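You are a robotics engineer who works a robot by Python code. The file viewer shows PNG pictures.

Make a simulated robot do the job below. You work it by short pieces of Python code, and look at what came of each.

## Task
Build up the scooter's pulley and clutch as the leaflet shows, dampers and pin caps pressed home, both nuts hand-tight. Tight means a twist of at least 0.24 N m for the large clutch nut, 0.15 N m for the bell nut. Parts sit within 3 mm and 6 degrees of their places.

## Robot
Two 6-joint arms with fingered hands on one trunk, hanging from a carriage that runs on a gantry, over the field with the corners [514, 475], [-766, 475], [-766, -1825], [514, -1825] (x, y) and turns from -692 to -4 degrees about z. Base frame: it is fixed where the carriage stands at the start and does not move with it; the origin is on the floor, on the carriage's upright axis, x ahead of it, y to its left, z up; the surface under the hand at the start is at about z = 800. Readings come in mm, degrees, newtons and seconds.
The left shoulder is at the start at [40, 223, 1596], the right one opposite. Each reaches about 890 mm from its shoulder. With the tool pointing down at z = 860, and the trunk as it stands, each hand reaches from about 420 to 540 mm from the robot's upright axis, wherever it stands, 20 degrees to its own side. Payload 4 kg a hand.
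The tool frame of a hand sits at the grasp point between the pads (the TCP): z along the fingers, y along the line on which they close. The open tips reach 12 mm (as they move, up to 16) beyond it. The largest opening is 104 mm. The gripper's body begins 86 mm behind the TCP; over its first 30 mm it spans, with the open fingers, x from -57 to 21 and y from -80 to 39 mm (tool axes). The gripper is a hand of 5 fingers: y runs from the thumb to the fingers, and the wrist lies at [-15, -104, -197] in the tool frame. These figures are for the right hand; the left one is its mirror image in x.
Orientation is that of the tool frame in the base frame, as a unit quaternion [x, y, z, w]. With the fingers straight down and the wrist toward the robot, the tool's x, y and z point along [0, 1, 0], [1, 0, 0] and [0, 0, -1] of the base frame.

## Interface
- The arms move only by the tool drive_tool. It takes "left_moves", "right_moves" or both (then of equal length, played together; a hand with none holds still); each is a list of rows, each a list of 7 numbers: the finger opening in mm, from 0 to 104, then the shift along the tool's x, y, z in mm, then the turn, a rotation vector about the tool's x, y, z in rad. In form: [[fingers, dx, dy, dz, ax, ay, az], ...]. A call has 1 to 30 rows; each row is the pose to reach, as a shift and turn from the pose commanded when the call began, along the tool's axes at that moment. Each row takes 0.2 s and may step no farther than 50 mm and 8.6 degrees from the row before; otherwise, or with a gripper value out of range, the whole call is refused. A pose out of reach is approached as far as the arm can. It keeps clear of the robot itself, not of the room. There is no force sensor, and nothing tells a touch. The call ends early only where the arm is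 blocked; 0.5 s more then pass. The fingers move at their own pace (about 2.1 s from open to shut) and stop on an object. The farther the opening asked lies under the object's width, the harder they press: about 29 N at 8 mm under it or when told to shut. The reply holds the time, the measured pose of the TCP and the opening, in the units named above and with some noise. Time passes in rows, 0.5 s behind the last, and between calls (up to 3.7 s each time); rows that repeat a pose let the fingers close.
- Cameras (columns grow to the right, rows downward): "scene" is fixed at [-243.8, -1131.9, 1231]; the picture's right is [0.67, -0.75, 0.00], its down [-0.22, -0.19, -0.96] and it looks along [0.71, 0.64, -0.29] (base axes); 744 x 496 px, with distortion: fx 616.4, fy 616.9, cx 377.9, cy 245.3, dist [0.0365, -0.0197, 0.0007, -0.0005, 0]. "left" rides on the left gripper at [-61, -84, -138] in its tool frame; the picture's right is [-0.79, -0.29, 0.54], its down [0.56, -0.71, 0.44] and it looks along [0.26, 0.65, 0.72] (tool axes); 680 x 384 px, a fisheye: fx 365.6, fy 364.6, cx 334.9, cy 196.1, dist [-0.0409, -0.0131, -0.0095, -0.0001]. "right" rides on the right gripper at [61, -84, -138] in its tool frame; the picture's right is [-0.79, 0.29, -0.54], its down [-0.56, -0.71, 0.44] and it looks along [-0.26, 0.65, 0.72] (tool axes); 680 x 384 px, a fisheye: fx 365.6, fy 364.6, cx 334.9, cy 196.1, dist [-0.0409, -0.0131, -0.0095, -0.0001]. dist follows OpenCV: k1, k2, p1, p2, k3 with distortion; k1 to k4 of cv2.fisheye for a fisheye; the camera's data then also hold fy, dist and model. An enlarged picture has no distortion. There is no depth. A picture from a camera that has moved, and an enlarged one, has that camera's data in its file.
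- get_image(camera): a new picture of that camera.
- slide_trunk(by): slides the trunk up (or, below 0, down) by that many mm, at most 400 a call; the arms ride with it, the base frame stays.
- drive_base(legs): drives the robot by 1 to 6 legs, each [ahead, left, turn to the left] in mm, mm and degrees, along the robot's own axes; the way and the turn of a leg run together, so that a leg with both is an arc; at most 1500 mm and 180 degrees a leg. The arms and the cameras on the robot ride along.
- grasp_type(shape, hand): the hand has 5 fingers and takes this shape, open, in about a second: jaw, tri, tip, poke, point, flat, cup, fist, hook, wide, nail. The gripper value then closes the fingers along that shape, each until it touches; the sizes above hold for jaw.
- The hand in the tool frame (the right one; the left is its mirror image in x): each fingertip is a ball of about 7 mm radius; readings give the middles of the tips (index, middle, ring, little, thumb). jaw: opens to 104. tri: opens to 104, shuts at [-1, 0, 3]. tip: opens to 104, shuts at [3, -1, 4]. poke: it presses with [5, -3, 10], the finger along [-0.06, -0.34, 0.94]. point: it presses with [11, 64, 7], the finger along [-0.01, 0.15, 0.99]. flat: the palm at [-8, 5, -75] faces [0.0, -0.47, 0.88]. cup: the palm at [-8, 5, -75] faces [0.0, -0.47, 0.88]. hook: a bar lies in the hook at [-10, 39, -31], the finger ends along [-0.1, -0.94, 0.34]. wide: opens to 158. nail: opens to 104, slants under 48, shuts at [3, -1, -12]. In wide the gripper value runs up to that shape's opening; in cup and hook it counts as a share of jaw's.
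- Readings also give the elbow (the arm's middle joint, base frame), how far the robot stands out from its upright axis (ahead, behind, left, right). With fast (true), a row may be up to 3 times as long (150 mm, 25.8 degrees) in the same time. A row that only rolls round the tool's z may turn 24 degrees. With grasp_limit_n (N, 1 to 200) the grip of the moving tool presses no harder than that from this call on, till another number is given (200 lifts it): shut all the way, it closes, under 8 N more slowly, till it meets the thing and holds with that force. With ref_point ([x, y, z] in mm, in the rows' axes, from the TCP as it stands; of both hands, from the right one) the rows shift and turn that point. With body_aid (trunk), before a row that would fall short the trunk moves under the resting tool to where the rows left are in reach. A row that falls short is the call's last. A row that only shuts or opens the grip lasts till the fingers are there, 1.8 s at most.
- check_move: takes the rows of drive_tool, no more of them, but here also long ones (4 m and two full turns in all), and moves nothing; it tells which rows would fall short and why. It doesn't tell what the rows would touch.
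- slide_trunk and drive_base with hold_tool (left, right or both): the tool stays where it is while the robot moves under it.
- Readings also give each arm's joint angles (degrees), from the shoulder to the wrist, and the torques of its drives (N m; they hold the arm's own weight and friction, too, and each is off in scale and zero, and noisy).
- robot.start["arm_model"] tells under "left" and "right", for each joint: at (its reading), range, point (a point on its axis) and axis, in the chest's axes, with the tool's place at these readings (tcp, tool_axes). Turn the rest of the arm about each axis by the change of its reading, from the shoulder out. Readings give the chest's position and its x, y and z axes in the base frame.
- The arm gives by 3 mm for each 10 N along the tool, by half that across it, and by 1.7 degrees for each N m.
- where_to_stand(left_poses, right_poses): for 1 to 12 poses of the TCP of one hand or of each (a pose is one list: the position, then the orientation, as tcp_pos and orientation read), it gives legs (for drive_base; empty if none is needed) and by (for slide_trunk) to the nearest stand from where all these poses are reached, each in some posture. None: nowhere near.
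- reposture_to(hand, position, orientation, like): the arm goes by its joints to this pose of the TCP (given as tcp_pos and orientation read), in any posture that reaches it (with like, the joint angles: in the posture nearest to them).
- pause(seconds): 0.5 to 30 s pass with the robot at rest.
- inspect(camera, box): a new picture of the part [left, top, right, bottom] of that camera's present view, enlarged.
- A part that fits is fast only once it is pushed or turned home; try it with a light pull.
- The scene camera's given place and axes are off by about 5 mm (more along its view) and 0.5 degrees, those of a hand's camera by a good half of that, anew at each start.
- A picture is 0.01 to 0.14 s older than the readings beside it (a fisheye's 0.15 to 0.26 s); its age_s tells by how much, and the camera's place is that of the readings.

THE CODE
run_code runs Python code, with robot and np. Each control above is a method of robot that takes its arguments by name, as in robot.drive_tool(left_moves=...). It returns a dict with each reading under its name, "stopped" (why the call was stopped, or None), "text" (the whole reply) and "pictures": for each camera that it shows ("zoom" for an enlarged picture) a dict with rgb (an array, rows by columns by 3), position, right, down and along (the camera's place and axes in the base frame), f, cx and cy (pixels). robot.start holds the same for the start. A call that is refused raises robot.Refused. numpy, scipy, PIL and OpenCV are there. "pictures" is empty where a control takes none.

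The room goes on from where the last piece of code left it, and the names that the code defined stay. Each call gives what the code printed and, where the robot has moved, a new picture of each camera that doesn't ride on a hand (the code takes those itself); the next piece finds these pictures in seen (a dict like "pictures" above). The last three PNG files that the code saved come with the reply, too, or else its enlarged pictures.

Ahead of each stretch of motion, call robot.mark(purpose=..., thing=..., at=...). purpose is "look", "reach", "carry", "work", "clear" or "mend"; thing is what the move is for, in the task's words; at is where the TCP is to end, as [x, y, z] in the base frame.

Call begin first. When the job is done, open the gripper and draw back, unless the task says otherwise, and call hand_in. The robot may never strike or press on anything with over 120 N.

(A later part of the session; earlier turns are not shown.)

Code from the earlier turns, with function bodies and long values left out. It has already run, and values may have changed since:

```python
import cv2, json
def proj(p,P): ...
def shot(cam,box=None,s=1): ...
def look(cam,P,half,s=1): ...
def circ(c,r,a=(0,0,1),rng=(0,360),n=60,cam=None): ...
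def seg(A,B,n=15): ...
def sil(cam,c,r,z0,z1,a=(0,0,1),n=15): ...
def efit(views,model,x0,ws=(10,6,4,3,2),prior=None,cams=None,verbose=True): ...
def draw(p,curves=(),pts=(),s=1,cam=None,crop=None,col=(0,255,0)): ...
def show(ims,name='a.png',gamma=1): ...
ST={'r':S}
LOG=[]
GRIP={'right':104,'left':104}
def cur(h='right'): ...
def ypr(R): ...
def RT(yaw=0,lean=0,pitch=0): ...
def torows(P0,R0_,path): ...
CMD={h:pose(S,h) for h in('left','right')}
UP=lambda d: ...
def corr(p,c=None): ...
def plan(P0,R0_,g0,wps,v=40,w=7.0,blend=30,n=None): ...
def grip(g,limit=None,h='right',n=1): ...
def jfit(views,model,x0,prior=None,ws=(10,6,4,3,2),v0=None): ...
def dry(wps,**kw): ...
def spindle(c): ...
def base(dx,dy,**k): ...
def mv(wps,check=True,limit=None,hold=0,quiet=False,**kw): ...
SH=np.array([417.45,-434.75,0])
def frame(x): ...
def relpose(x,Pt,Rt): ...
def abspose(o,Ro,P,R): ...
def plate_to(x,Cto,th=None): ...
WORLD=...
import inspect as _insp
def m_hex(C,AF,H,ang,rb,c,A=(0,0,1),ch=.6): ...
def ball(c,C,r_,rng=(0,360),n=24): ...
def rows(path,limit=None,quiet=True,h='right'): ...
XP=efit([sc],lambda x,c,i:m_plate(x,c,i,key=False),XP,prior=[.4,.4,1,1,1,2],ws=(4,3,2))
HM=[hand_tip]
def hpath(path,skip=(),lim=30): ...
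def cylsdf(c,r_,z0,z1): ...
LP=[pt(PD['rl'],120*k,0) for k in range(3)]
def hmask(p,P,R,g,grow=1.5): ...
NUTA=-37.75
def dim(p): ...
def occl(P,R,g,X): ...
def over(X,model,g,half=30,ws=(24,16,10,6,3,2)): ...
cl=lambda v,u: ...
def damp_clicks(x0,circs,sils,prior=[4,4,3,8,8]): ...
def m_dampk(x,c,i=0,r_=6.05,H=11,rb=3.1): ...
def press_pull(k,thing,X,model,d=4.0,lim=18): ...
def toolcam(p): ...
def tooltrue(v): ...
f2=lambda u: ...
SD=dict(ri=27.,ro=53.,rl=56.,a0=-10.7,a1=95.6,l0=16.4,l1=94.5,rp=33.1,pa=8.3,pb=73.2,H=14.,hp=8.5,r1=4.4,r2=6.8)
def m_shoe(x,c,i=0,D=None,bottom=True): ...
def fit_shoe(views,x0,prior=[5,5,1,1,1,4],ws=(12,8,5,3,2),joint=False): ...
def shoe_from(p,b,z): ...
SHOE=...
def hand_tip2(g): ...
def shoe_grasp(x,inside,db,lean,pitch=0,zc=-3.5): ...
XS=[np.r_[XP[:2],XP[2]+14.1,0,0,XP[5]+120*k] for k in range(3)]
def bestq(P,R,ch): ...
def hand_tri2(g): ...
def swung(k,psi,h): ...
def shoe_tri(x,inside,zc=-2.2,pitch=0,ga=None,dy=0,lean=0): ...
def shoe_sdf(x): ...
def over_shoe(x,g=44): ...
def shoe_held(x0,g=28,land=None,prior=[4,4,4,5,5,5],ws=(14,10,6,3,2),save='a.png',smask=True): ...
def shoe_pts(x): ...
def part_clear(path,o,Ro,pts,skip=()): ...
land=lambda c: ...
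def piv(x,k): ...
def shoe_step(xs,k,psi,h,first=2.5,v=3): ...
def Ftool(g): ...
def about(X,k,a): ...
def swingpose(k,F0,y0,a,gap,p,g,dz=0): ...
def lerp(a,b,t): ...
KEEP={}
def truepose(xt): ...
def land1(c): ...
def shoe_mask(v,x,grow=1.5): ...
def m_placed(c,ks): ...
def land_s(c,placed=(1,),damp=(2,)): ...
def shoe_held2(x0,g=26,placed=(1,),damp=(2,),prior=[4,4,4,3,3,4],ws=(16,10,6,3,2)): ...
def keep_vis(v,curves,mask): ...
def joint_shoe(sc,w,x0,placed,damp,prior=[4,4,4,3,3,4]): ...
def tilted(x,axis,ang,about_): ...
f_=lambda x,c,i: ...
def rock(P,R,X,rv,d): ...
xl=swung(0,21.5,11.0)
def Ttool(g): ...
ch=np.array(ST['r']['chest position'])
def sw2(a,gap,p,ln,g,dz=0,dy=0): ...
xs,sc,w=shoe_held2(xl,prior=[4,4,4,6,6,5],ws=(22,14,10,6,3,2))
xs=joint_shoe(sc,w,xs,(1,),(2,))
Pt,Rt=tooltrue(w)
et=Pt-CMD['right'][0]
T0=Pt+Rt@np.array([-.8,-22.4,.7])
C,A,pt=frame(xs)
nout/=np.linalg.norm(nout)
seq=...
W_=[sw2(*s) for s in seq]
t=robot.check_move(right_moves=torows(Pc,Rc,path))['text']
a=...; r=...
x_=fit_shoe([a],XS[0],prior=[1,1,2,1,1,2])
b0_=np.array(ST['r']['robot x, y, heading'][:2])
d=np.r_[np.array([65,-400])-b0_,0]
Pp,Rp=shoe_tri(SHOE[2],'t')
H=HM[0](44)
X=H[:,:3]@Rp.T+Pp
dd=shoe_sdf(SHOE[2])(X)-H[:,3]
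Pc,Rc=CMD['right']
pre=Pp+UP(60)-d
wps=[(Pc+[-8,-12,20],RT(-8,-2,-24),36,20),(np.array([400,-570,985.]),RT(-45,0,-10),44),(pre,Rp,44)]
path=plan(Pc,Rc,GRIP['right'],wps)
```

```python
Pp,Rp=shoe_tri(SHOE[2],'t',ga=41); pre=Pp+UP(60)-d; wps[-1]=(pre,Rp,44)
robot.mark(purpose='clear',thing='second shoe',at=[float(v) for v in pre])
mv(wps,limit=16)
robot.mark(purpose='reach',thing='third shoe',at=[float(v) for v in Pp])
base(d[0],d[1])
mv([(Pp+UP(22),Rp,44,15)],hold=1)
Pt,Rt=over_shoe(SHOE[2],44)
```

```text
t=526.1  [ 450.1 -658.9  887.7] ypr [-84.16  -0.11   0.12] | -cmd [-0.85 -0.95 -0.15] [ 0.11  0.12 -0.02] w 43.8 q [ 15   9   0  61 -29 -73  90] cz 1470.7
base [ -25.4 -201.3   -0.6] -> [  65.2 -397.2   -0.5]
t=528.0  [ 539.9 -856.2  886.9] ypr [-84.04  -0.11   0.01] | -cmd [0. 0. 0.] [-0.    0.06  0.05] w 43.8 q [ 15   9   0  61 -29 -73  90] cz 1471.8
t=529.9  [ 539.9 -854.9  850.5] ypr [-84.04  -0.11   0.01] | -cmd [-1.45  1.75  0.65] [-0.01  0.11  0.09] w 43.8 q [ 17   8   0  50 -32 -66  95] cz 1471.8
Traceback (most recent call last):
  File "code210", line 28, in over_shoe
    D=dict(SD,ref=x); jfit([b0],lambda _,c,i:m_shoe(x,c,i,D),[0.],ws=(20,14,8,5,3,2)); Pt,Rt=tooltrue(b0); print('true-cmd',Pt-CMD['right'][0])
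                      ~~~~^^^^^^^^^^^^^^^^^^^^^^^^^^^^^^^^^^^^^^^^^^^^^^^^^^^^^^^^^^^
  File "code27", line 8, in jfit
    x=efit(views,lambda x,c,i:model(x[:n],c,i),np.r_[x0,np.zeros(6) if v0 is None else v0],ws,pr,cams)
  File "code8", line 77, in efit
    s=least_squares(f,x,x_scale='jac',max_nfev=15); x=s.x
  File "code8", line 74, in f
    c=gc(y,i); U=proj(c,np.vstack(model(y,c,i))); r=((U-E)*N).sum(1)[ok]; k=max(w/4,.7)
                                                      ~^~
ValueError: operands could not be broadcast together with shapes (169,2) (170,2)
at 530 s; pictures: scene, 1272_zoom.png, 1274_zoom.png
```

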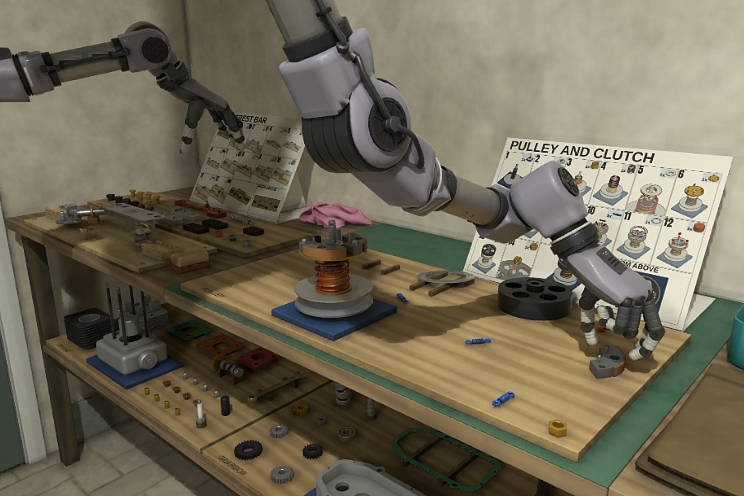

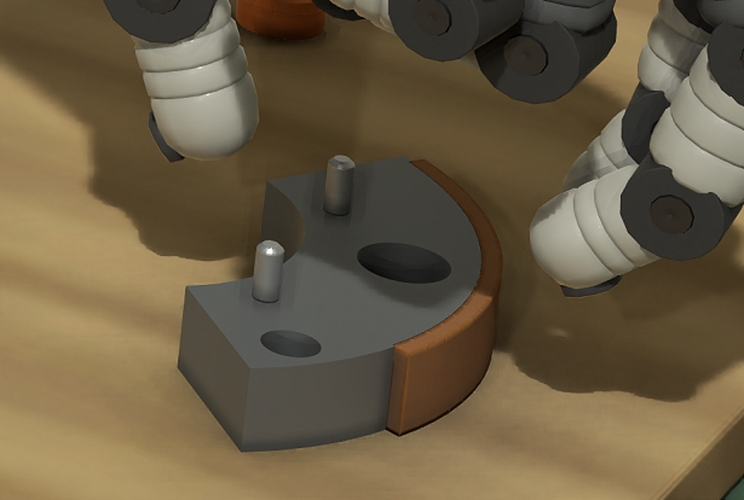

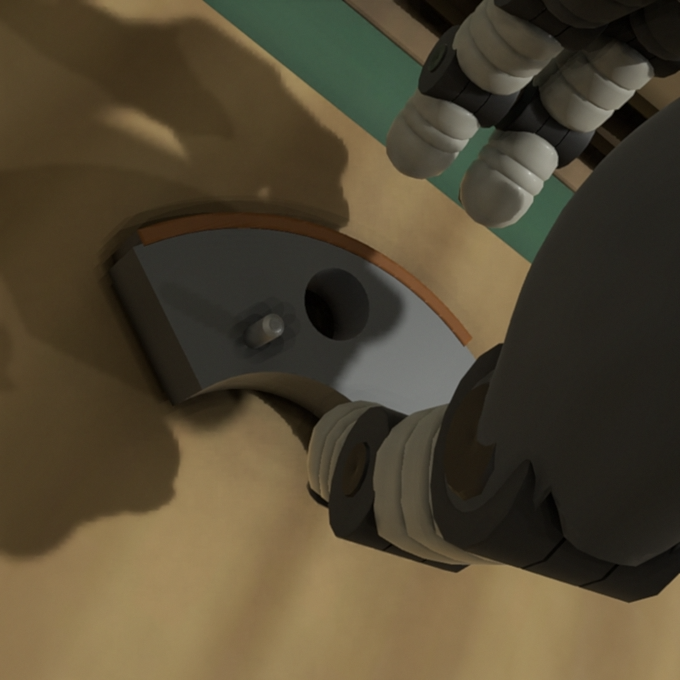

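```python
src=_insp.getsource(m_shoe).replace("eye=c['position']; o=[]","eye=c['position']; o=[]\n    if 'ref' in D: eye=D.setdefault('eye%d'%(np.linalg.norm(eye-C)>500),np.array(eye))")
exec(src)
Pt,Rt=over_shoe(SHOE[2],44)
KEEP['wide_s3']=shot('right'); show(KEEP['wide_s3'],'b.png')
```

```text
fit [ 0.    0.    0.    0.    0.32 -2.05  1.24] ['57% in, med 0.23']
true-cmd [-0.8   1.17  0.78]
at 530 s; pictures: a.png, b.png
```

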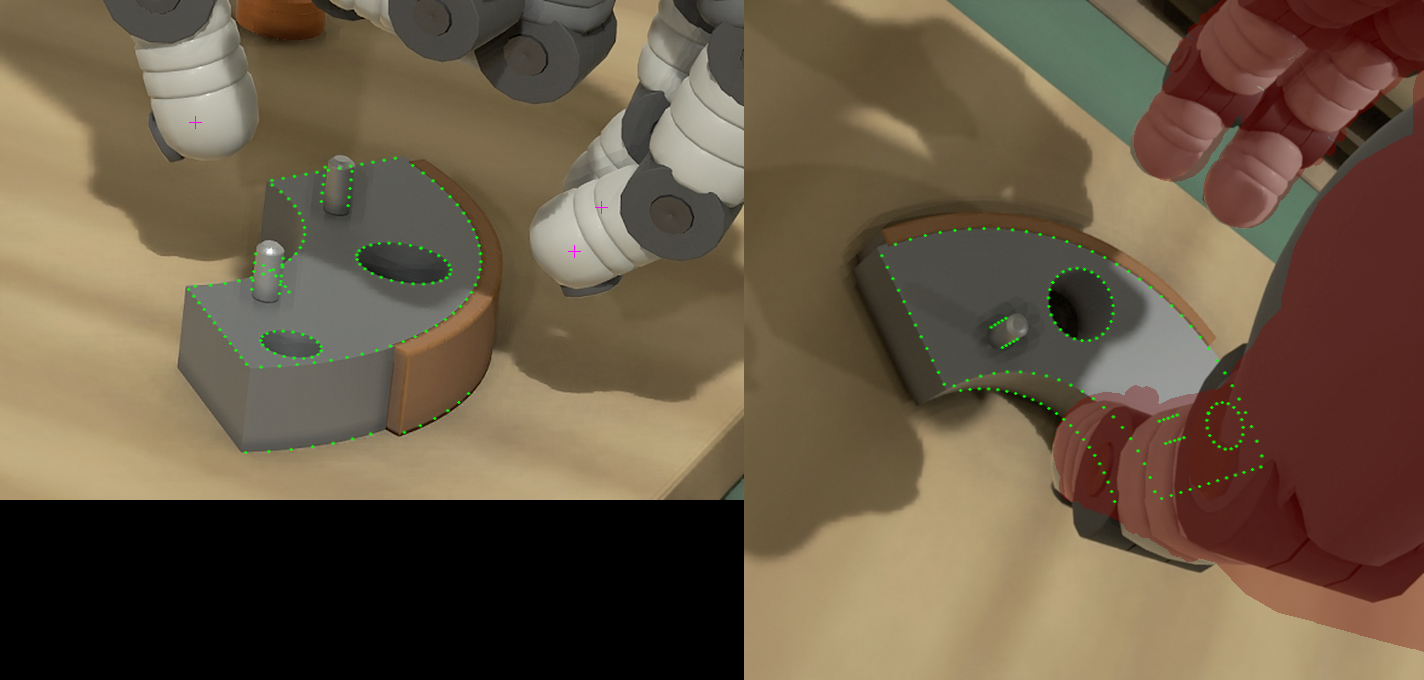

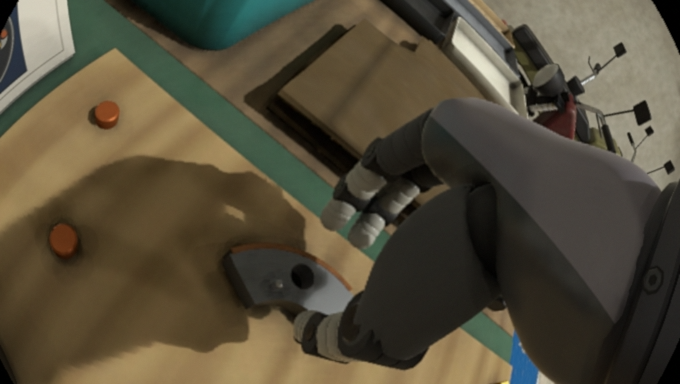

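```python
KEEP['cap_h1']=look('right',np.array([657,-796,822.]),22); KEEP['cap_h2']=look('right',np.array([693,-863,822.]),22)
e=Pt-CMD['right'][0]; Pg=Pp-np.r_[e[:2],0]; Pg[2]=827.2
mv([(Pg+UP(15),Rp,44,4),(Pg,Rp,42,6)],blend=2,hold=0)
r=grip(0,limit=16,n=2); print(r['right_grip_width'])
s_=look('scene',frame(SHOE[2])[2](38,44,0),42); b_=look('right',frame(SHOE[2])[2](38,44,0),55)
show([draw(s_,m_shoe(SHOE[2],corr(s_))),b_['rgb']],'a.png',.75)
Pc,Rc=CMD['right']; o_,Ro_=relpose(SHOE[2],Pc+np.r_[e[:2],0],Rc)
xt=swung(2,13,45); Ph,Rh=plate_to(SHOE[2]-np.r_[e[:2],0,0,0,0],xt[:3],xt[5]); print(Ph,ypr(Rh))
for bx,by in((65,-125),(65,-90),(65,-60),(30,-90)):
    ch=np.array([bx,by,1471.7]); print(bx,by,bestq(Ph,Rh,ch),bestq(Ph+UP(-34),Rh,ch)[0],bestq(Ph+[0,-8,-29],RT(ypr(Rh)[0]+12,0,21),ch)[0],bestq(Ph+[0,-8,-29],RT(ypr(Rh)[0],0,21),ch)[0])
```

```text
t=531.5  [ 541.4 -856.   828.3] ypr [-84.04  -0.11   0.01] | -cmd [-0.75  1.81  1.1 ] [-0.01  0.11  0.09] w 43.0 q [ 20   8   0  42 -34 -60  98] cz 1471.8
t=533.4  [ 541.3 -856.1  828.3] ypr [-84.04  -0.11   0.01] | -cmd [-0.85  1.71  1.1 ] [-0.01  0.11  0.09] w 22.1 q [ 20   8   0  42 -34 -60  98] cz 1471.8
   tips [[7.3, 17.5, 4.2], [-9.8, 16.3, 3.2]] [-0.8, -20.8, 2.8]
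22.1
[ 431.47 -388.63  988.85] [61.15 -0.01  0.  ]
65 -125 (24, array([-11.  ,  23.25,   0.  , 119.32,  51.39, -81.05, -47.78])) 30 12 15
65 -90 (26, array([-12.26,  32.  ,   0.  , 117.28,  58.8 , -75.43, -47.69])) 32 -99 17
65 -60 (29, array([-13.29,  38.85,   0.  , 114.92,  65.04, -70.8 , -48.89])) 34 16 19
30 -90 (32, array([ -5.04,  27.93,   0.  , 111.52,  57.08, -79.9 , -49.96])) 37 13 17
at 533 s; pictures: scene, a.png
```

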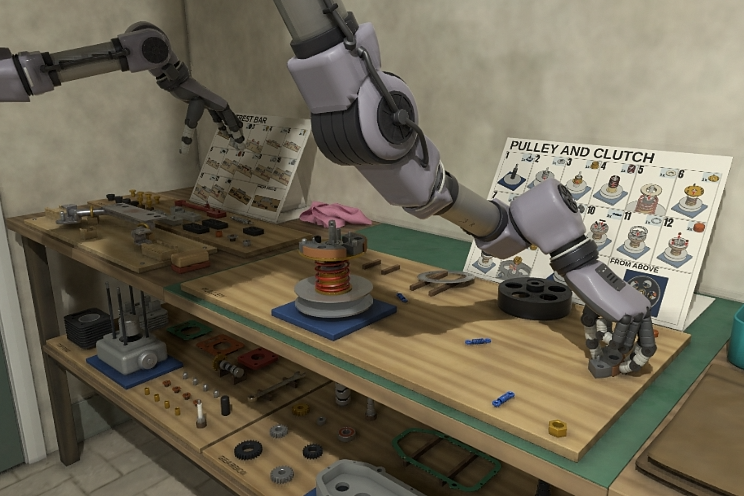

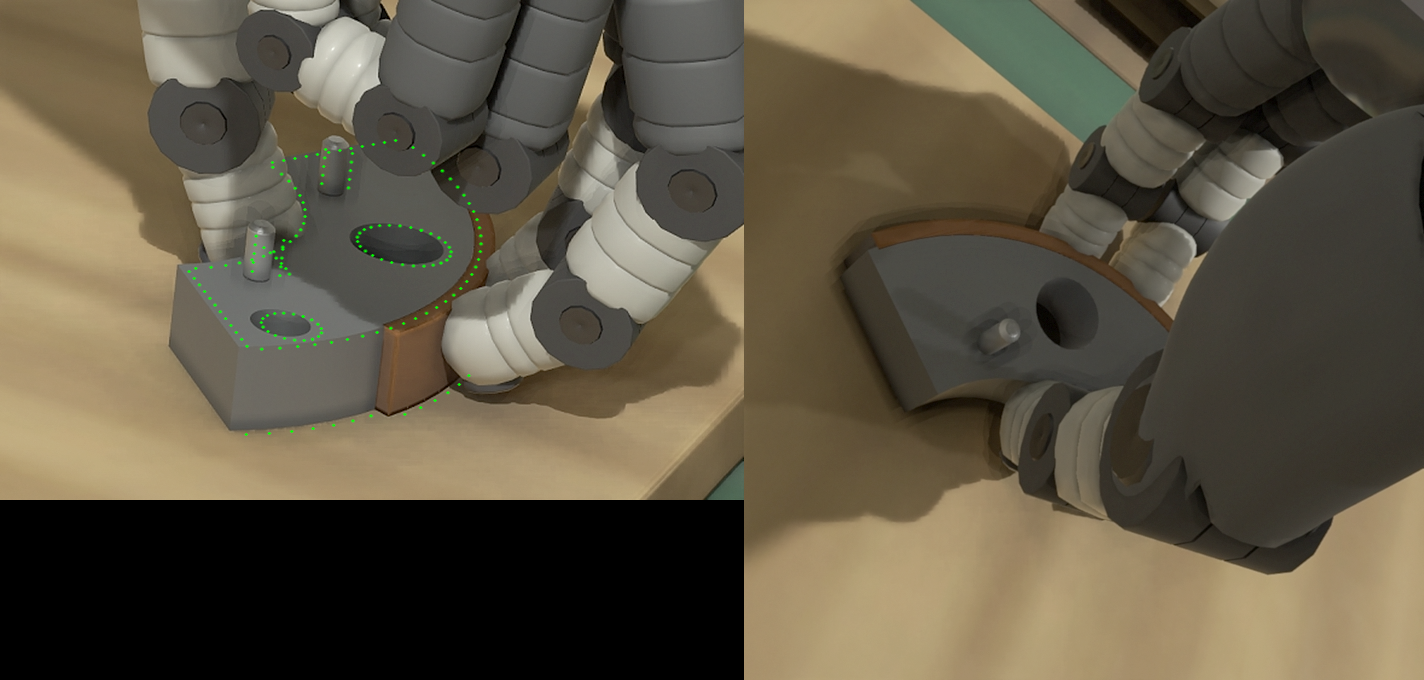

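```python
WORLD.pop('shoe3')
robot.mark(purpose='carry',thing='third shoe',at=[float(v) for v in Ph+UP(-34)])
pre=Ph+np.array([0,-307,17]); y1=ypr(Rh)[0]
wps=[(Pc+UP(6),None,0,5),(Pc+[-6,8,40],RT(-78),0,18),((Pc+pre)/2+[0,0,25],RT(-10),0,32),(pre,Rh,0,30)]
path=dry(wps,w=7.5); print(hpath(path))
mv(wps,w=7.5,check=False)
x0=abspose(o_,Ro_,*CMD['right']); 
def shoe_free(x0,g=24):
    C,A,pt=frame(x0); X=pt(38,40,-2); sc=look('scene',X,42); b0=look('right',X,55); b0['vp']=np.zeros(6); Pt,Rt=tooltrue(b0); b0['mask']=hmask(b0,Pt-Rt@[.3,-1.9,-.3],Rt,g,.5)
    c=corr(sc); H=HM[0](g); H=H[H[:,2]>-100]; Y=H[:,:3]@Rt.T+Pt; m=np.zeros(sc['rgb'].shape[:2],np.uint8); dX=np.linalg.norm(X-c['position'])
    for y_,r_ in zip(Y,H[:,3]):
        if np.linalg.norm(y_-c['position'])<dX+5: cv2.fillConvexPoly(m,proj(c,ball(c,y_,r_+.8)).astype(np.int32),1)
    sc['mask']=m>0; D=dict(SD,ref=x0); f=lambda x,c,i:m_shoe(x,c,i,D)
    xh=efit([b0],f,x0,prior=[4,4,1.5,3,3,4],ws=(26,18,10,6,3,2)); x=jfit([sc,b0],f,xh,prior=[4,4,4,4,4,5],ws=(14,10,6,3,2))
    show([draw(dim(v),f(x,corr(v),0)) for v in(sc,b0)],'a.png',.75); return x,sc,b0
xs,sc,b0=shoe_free(x0); print(xs-x0)
```

```text
24 rows; ik err 0.0 q [-16.   8.  43. -33. -76. -45.] [ 19.  34. 120.  60. -56.  98.] step 8.0 {'table': (3, 'tip')}
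every row is in reach
{'board': 3.5, 'mat': 16.6}
t=538.5  [ 430.5 -694.8 1006.8] ypr [60.93  0.09 -0.33] | -cmd [-0.97  0.83  0.95] [ 0.34 -0.08 -0.22] w 21.8 q [-12  33   0 120  60 -76 -45] cz 1471.8
fit [ 409.41 -733.29 1008.     -0.66    0.01   19.19] ['44% in, med 0.18']
fit [ 409.49 -732.84 1010.02   -0.41    0.4    19.2     0.      0.     -0.      0.85   -1.03   -0.54] ['67% in, med 0.22', '44% in, med 0.21']
[-2.93 -0.55  1.31 -0.41  0.4  -0.94]
at 539 s; pictures: scene, a.png
```

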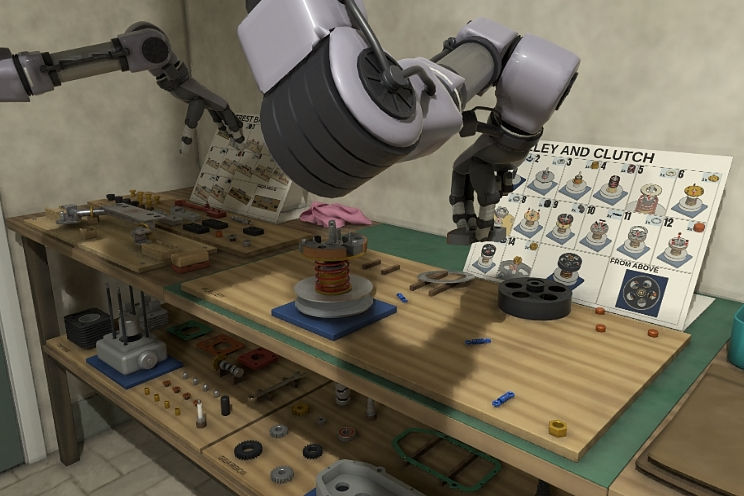

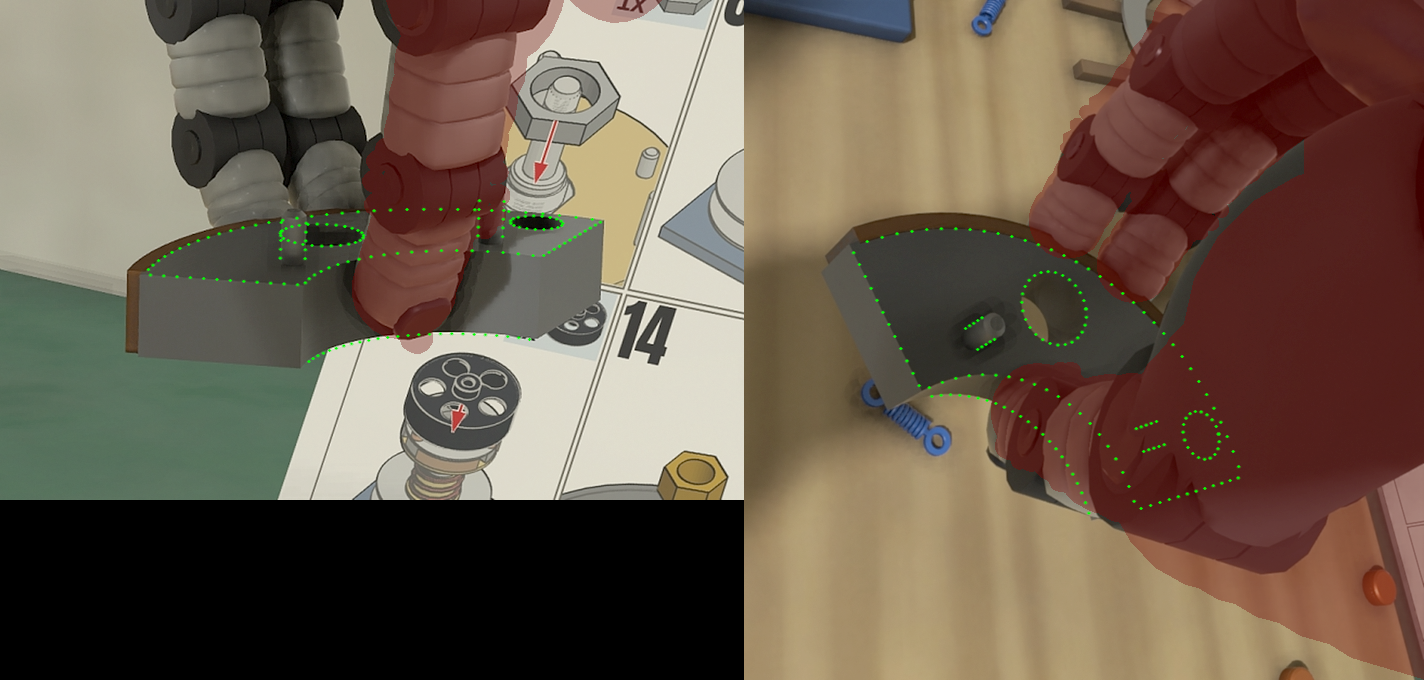

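```python
o_,Ro_=relpose(xs,*CMD['right']); Pt,Rt=tooltrue(b0); ot,Rot_=relpose(xs,Pt,Rt)
for psi in(10,12,14,16): print(psi,hpath([(*truepose(swung(2,psi,h)),22) for h in(60,50,42,31,22,16,10.9)],lim=14))
base(0,307)
x0=abspose(o_,Ro_,*CMD['right']); print(x0,swung(2,13,60))
r,xt=shoe_step(x0,2,13,30,first=0.5,v=9)
```

```text
10 {'thread': 9.1, 'spindle': 3.3, 'plate': 8.6, 'cnut': 5.7, 'dp2': 5.1}
12 {'thread': 10.2, 'spindle': 4.6, 'plate': 7.9, 'cnut': 6.5, 'dp2': 4.5}
14 {'thread': 11.3, 'spindle': 5.9, 'plate': 7.3, 'cnut': 7.5, 'dp2': 4.0}
16 {'thread': 12.4, 'spindle': 7.2, 'plate': 6.8, 'cnut': 8.5, 'dp2': 3.6}
base [  65.9 -401.2   -0.5] -> [ 63.4 -95.2  -0.4]
t=540.7  [ 433.6 -387.6 1006.6] ypr [61.04  0.2  -0.3 ] | -cmd [0. 0. 0.] [ 0.18  0.01 -0.05] w 21.8 q [-12  33   0 120  60 -76 -45] cz 1470.9
[ 411.58 -424.8  1010.65   -0.39    0.22   19.15] [ 412.42 -425.29 1006.71    0.      0.    380.15]
t=543.1  [ 432.9 -388.8  972. ] ypr [61.98  0.72 -0.53] | -cmd [-0.86 -1.11 -0.65] [ 0.42 -0.02 -0.11] w 21.8 q [-11  30   0 114  59 -76 -51] cz 1472.3
at 543 s; pictures: scene
```

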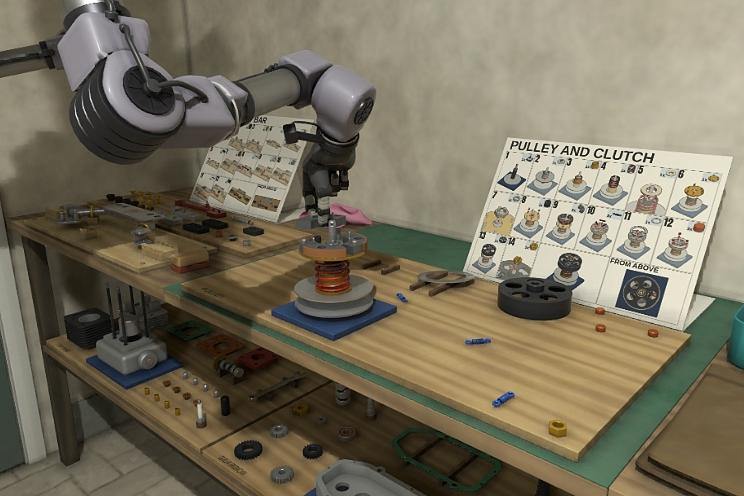

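```python
X=frame(xt)[2](38,30,-8); s_=look('scene',X,48); w_=look('right',X*.5+XP[:3]*.5,75); w_['vp']=np.zeros(6)
show([draw(s_,m_shoe(xt,corr(s_))),draw(w_,m_shoe(xt,corr(w_))+land_s(corr(w_),(0,1),(2,)))],'a.png',.7)
```

```text
at 543 s; pictures: a.png
```

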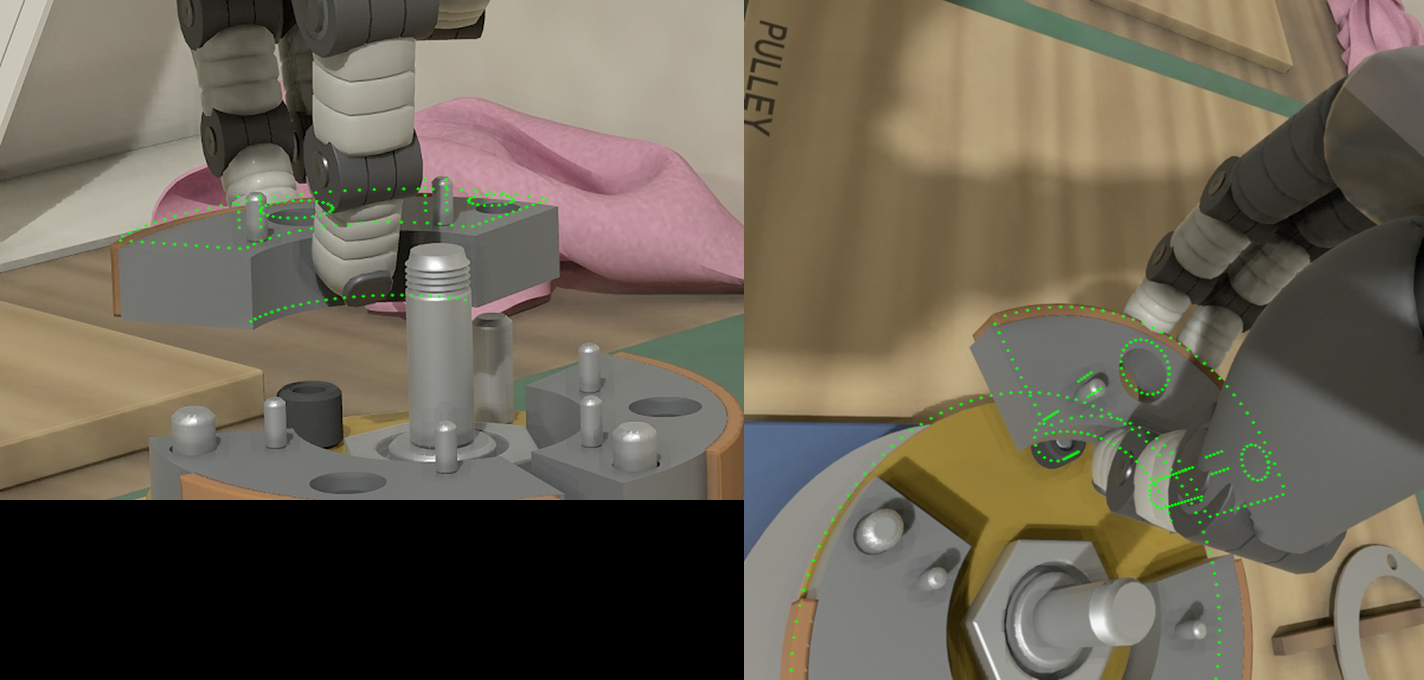

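```python
def land_s(c,placed=(1,),damp=(2,)):
    ts=np.radians(np.linspace(75,138,30)); o=[XP[:3]+54.93*np.c_[np.cos(ts),np.sin(ts),0*ts]]+spindle(c)+sil(c,SH,6,946,968)+m_hex(np.r_[SH[:2],941.55],34.1,8.9,NUTA,12.4,c)
    for k in placed: o+=sil(c,LP[k],3.98,15,19,n=5)
    return o
def shoe_held3(x0,g=22,prior=[4,4,4,3,3,4],ws=(20,14,10,6,3,2)):
    C,A,pt=frame(x0); X=pt(38,35,-6); sc=look('scene',X,42); w=look('right',X*.6+XP[:3]*.4,62); w['vp']=np.zeros(6)
    P,R=cur(); hm=hmask(w,P,R,g); w['mask']=hm|shoe_mask(w,x0,3)
    jfit([w],lambda x,c,i:land_s(c,(0,1)),[0.],ws=(20,14,10,6,4,3,2))
    Pt,Rt=tooltrue(w); print('true-cmd',Pt-CMD['right'][0],ypr(Rt)); w['mask']=hmask(w,Pt-Rt@[.3,-1.9,-.3],Rt,g,.5)
    c=corr(sc); H=HM[0](g); H=H[H[:,2]>-100]; Y=H[:,:3]@Rt.T+Pt; m=np.zeros(sc['rgb'].shape[:2],np.uint8); dX=np.linalg.norm(X-c['position'])
    for y_,r_ in zip(Y,H[:,3]):
        if np.linalg.norm(y_-c['position'])<dX-5: cv2.fillConvexPoly(m,proj(c,ball(c,y_,r_+.8)).astype(np.int32),1)
    cv2.fillConvexPoly(m,cv2.convexHull(proj(c,np.vstack([circ(SH+UP(z),7) for z in(940,980)])).astype(np.int32)),1)
    sc['mask']=m>0; xg=abspose(ot,Rot_,Pt,Rt); D=dict(SD,ref=xg); f=lambda x,c,i:m_shoe(x,c,i,D)+(m_ends(x) if i==0 else [])
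    xh=efit([w],lambda x,c,i:m_shoe(x,c,i,D),xg,prior=prior,ws=ws[1:]); print('vs rigid',xh-xg)
    L=keep_vis(w,land_s(corr(w),(0,1)),w['mask']|shoe_mask(w,xh,2)); f2=lambda x,c,i:f(x,c,i)+(L if i==1 else [])
    v0=w['vp'].copy(); w['vp']=np.zeros(6); x=jfit([sc,w],f2,xh,prior=prior,ws=(10,6,4,3,2),v0=v0)
    Pt,Rt=tooltrue(w); print('true-cmd',Pt-CMD['right'][0],ypr(Rt))
    show([draw(dim(v),f2(x,corr(v),i)) for i,v in enumerate((sc,w))],'a.png',.75); return x,sc,w
def m_ends(x):
    C,A,pt=frame(x); Hh=SD['H']
    return [seg(pt(SD['ro'],SD['a0'],-1.5),pt(SD['ro'],SD['a0'],-Hh+1.5),12),seg(pt(SD['ri']+1,SD['a0'],-Hh),pt(SD['ro']-1,SD['a0'],-Hh),12),seg(pt(SD['ri']+1,SD['a1'],-Hh),pt(SD['ro']-1,SD['a1'],-Hh),12),seg(pt(SD['ri'],SD['a1'],-1.5),pt(SD['ri'],SD['a1'],-Hh+1.5),8)]
xs,sc,w=shoe_held3(xt); piv(xs,2)
```

```text
fit [ 0.    0.    0.    0.    0.52 -1.88  1.32] ['60% in, med 0.21']
true-cmd [-0.66  0.08  0.14] [61.99  0.69 -0.44]
fit [ 413.6  -424.41  974.7    -0.23   -0.15   19.88] ['40% in, med 0.13']
vs rigid [-0.19  0.35 -0.41 -0.17 -0.09 -0.34]
fit [ 414.04 -424.34  974.73   -0.12    0.18   18.78    0.      0.      0.      0.53   -1.83    1.44] ['66% in, med 0.53', '48% in, med 0.28']
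true-cmd [-0.55  0.06  0.05] [61.95  0.7  -0.45]
pivot hole - pin [ 2.03 -0.16 28.13] tilt [-0.12  0.18] swing 14.4
at 543 s; pictures: a.png
```

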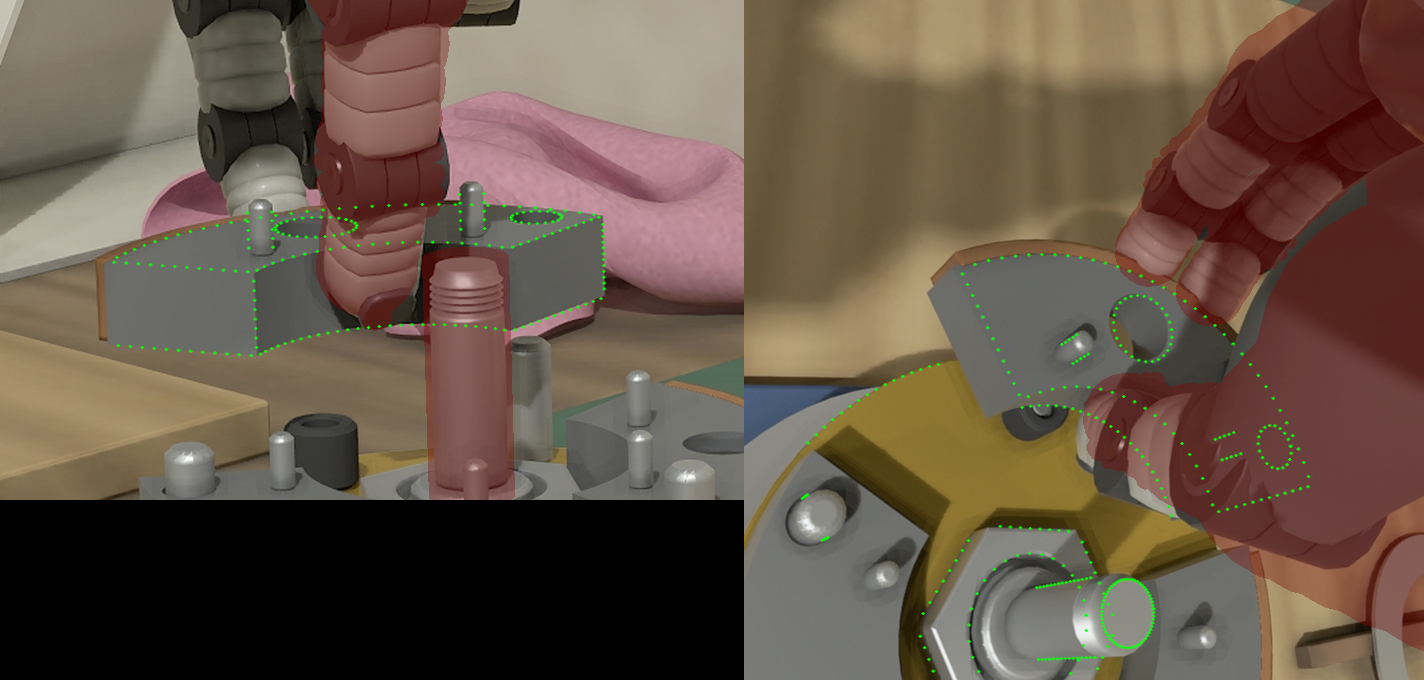

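```python
def hole_vs_pin(x,k,save='b.png'):
    C,A,pt=frame(x); Hc=pt(47.04,0); s=look('scene',(Hc+LP[k]+UP(17))/2,17); c=corr(s); al=(Hc-c['position'])*[1,1,0]; al/=np.linalg.norm(al); rt=np.array([al[1],-al[0],0])
    f=lambda y,c,i:[circ(Hc+rt*y[0]+UP(y[1]),y[2],A,n=60)]
    y=efit([s],f,[0,0,4.3],ws=(14,8,5,3),prior=[2,2,.1],verbose=False)
    g=lambda y,c,i:sil(c,LP[k]+rt*y[0],y[1],13,19,n=14)[1:]
    g2=lambda y,c,i:sil(c,LP[k]+rt*y[0],y[1],13,19,n=14)
    z=efit([s],g2,[0,3.98],ws=(8,5,3),prior=[1,.05],verbose=False)
    e=Hc-A*14.1-LP[k]; print('hole shift',y,'pin shift',z,'lateral',round(e@rt+y[0]-z[0],2),'depth',round(e@al,2))
    show(draw(s,f(y,c,0)+g2(z,c,0)),save,.6); return (e@rt+y[0]-z[0])*rt+(e@al)*al
hole_vs_pin(xs,2)
```

```text
hole shift [-0.24 -0.06  4.27] pin shift [-0.36  3.93] lateral 1.68 depth 1.3
at 543 s; pictures: b.png
```

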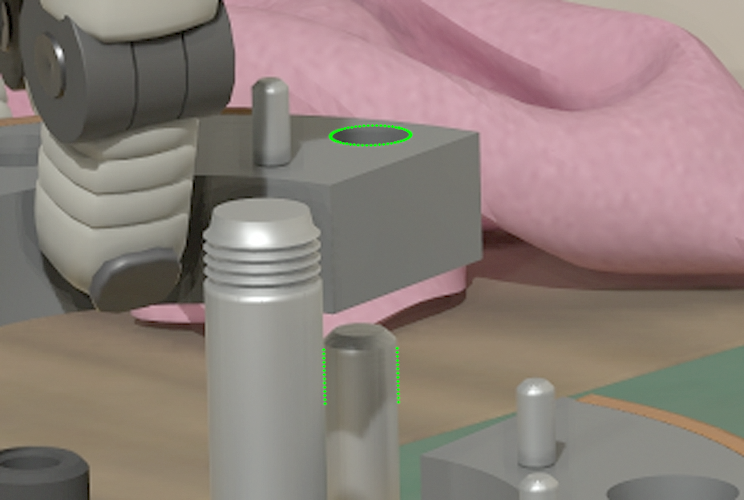

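```python
xs_=xs+[.05,-.1,0,0,0,0]; xs_[3:5]*=.5
r,xt=shoe_step(xs_,2,14,22.8,first=.5,v=2.5)
xs,sc,w=shoe_held3(xt); piv(xs,2); hole_vs_pin(xs,2)
```

```text
t=544.5  [ 431.7 -387.2  967.6] ypr [62.45  0.69 -0.42] | -cmd [0.13 0.43 0.14] [ 0.22 -0.05 -0.  ] w 21.8 q [-11  29   0 113  59 -76 -53] cz 1472.3
fit [ 0.   -0.    0.   -0.    1.77 -0.03  0.83] ['61% in, med 0.20']
true-cmd [ 0.49 -1.3   0.46] [62.39  0.72 -0.49]
fit [ 412.82 -425.87  969.72   -0.18   -0.32   20.25] ['40% in, med 0.12']
vs rigid [-0.18  0.34 -0.49 -0.13 -0.2  -0.36]
fit [ 412.98 -425.64  969.5     0.04    0.07   20.25   -0.      0.     -0.      1.75   -0.1     0.82] ['54% in, med 0.52', '57% in, med 0.29']
true-cmd [ 0.41 -1.27  0.46] [62.43  0.7  -0.45]
pivot hole - pin [ 0.52 -0.29 22.8 ] tilt [0.04 0.07] swing 12.9
hole shift [-0.27 -0.12  4.28] pin shift [-0.33  3.93] lateral 0.63 depth 0.16
at 545 s; pictures: scene, a.png, b.png
```

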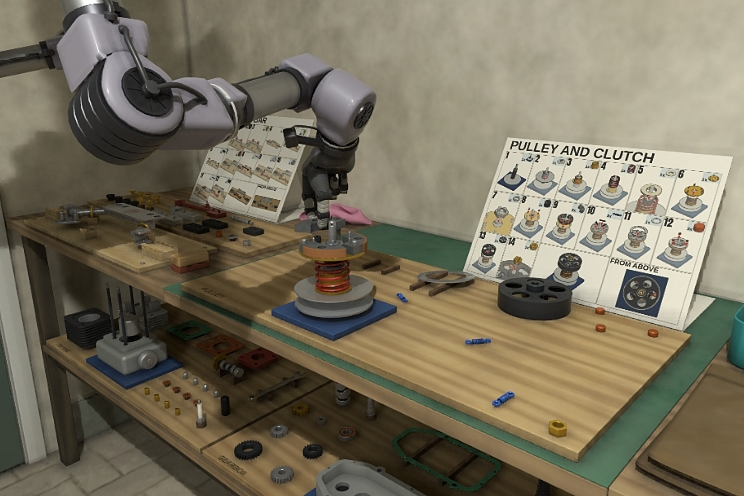

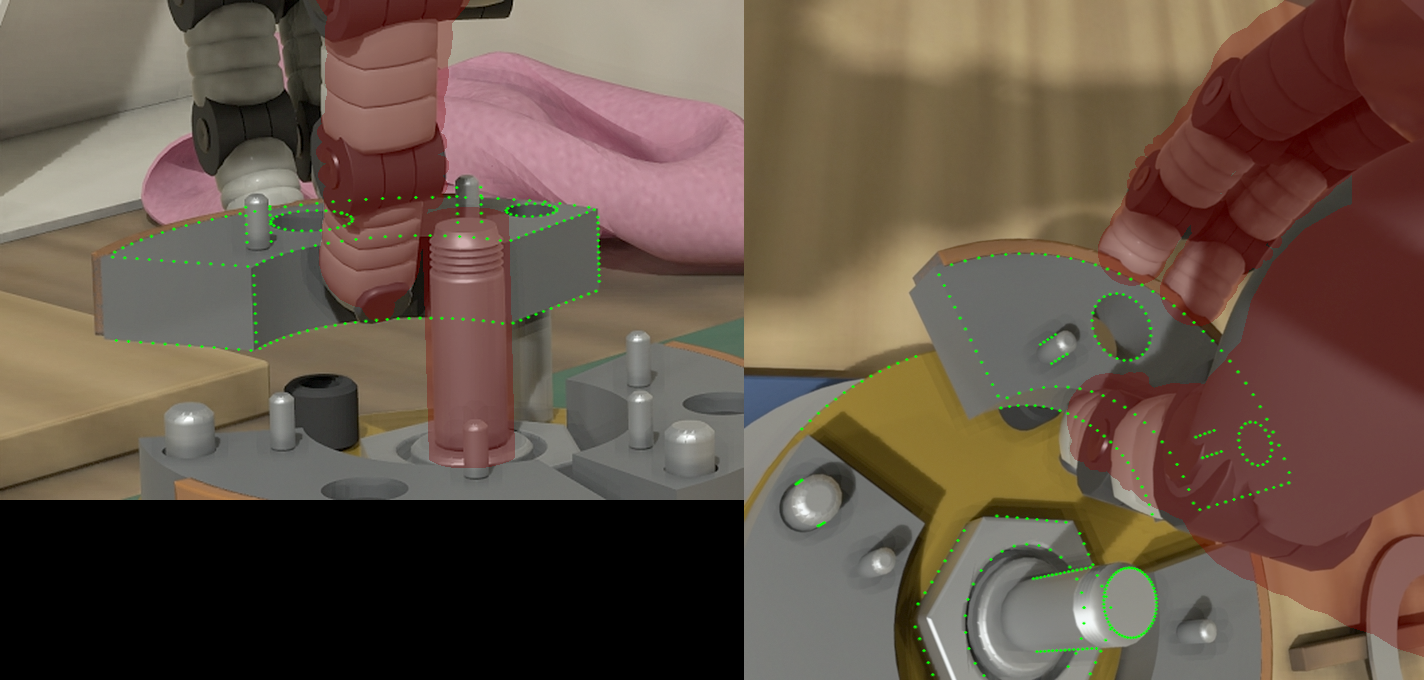

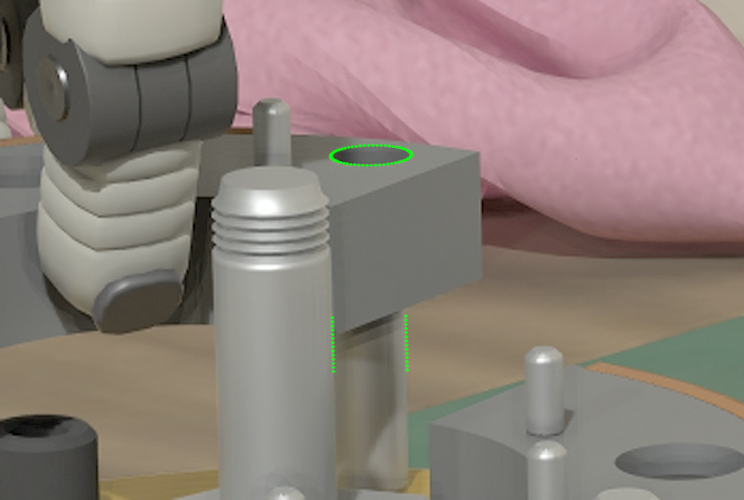

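```python
Pc,Rc=CMD['right']; dd=np.array([-.6,.35,0])
r=rows([(Pc+dd*.8+UP(-.4),Rc,0),(Pc+dd+UP(-1.2),Rc,0),(Pc+dd+UP(-2.4),Rc,0),(Pc+dd+UP(-3.6),Rc,0),(Pc+dd+UP(-4.5),Rc,0)],quiet=False); print(r['right_joint torques'],LOG[-2]['right_joint torques'])
xs,sc,w=shoe_held3(swung(2,13,18.3)); piv(xs,2); hole_vs_pin(xs,2)
```

```text
t=545.8  [ 431.9 -386.3  963.5] ypr [62.45  0.69 -0.42] | -cmd [0.93 0.98 0.54] [ 0.22 -0.05 -0.  ] w 21.8 q [-11  29   0 113  58 -76 -53] cz 1472.3
[7.25, 7.15, 0.02, 7.17, -0.36, 0.4, -0.12] [7.07, 7.69, 0.11, 7.5, -0.17, 0.55, -0.08]
fit [ 0.    0.    0.    0.    1.81 -0.87  0.38] ['59% in, med 0.22']
true-cmd [-0.36 -1.15  1.37] [62.45  0.77 -0.45]
fit [ 411.37 -425.41  966.42   -0.41    0.05   20.42] ['38% in, med 0.15']
vs rigid [-0.23  0.32 -0.22 -0.42  0.15 -0.26]
fit [ 411.63 -424.66  965.26   -1.78    1.01   19.68    0.      0.     -0.      1.76   -0.9     0.35] ['55% in, med 0.66', '53% in, med 0.35']
true-cmd [-0.42 -1.13  1.38] [62.48  0.75 -0.43]
pivot hole - pin [-0.24  0.04 19.72] tilt [-1.78  1.01] swing 13.5
hole shift [-0.36 -0.11  4.28] pin shift [-0.36  3.94] lateral -0.19 depth -0.14
at 546 s; pictures: scene, a.png, b.png
```

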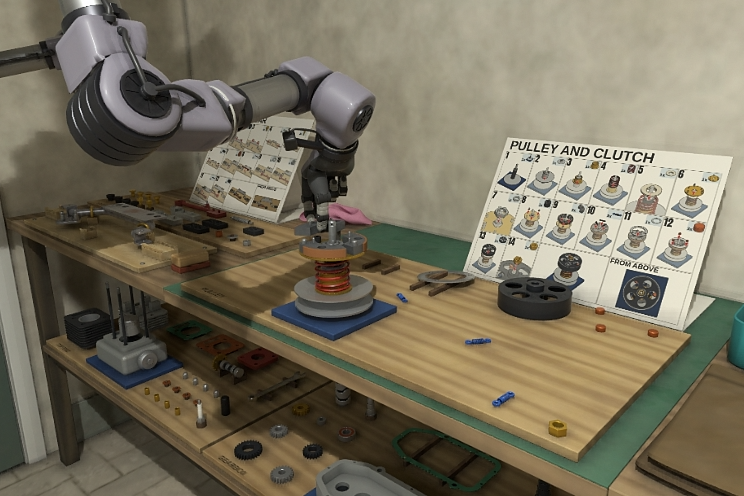

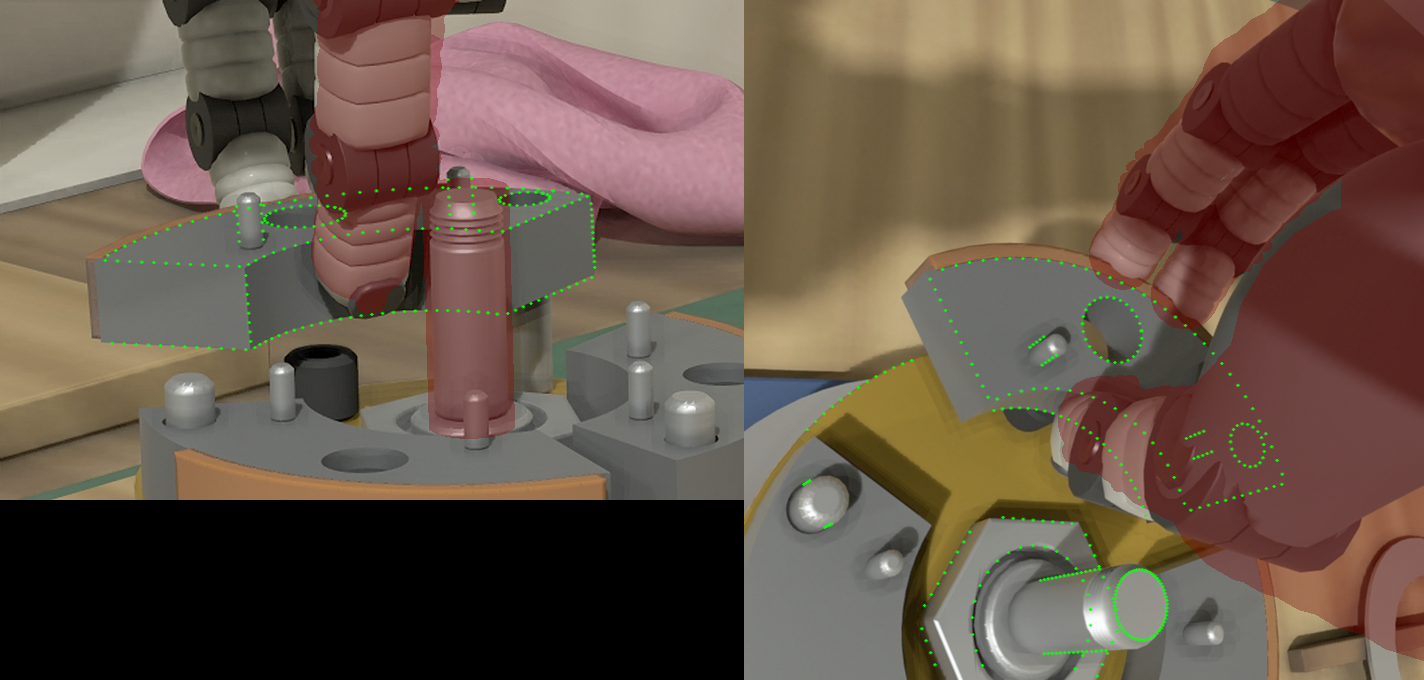

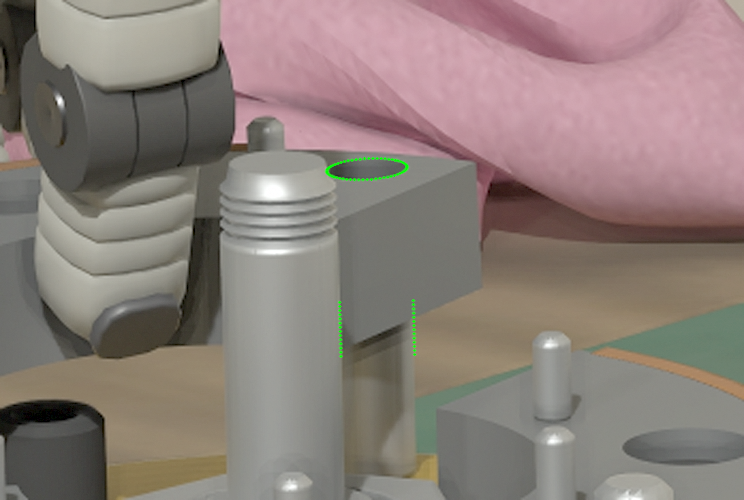

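```python
Pc,Rc=CMD['right']; dd=np.array([.8,-.1,0])
r=rows([(Pc+dd*.6+UP(.3),Rc,0),(Pc+dd+UP(.3),Rc,0),(Pc+dd+UP(-.5),Rc,0),(Pc+dd+UP(-1.3),Rc,0)],quiet=False); print(r['right_joint torques'])
xs,sc,w=shoe_held3(swung(2,13,17.3)); piv(xs,2); hole_vs_pin(xs,2)
```

```text
t=546.9  [ 432.1 -386.8  961. ] ypr [62.45  0.69 -0.42] | -cmd [ 0.33  0.58 -0.66] [ 0.22 -0.05 -0.  ] w 21.9 q [-11  28   0 112  58 -76 -53] cz 1472.3
[7.13, 7.57, 0.21, 7.19, -0.52, 0.44, -0.1]
fit [ 0.    0.    0.    0.    1.69 -0.99 -0.38] ['59% in, med 0.18']
true-cmd [-0.43 -1.25  1.69] [62.45  0.69 -0.51]
fit [ 412.   -425.59  965.55   -1.53    0.64   20.48] ['37% in, med 0.13']
vs rigid [-0.32  0.35 -0.07 -1.43  0.75 -0.2 ]
fit [ 411.62 -425.06  963.41   -4.42   -0.09   19.48    0.      0.     -0.      1.64   -1.03   -0.46] ['45% in, med 0.60', '51% in, med 0.30']
true-cmd [-0.51 -1.24  1.74] [62.48  0.67 -0.5 ]
pivot hole - pin [ 0.34 -0.27 20.25] tilt [-4.42 -0.09] swing 13.7
hole shift [-0.43 -0.6   4.24] pin shift [-0.3   3.97] lateral 0.3 depth 0.05
at 547 s; pictures: scene, a.png, b.png
```

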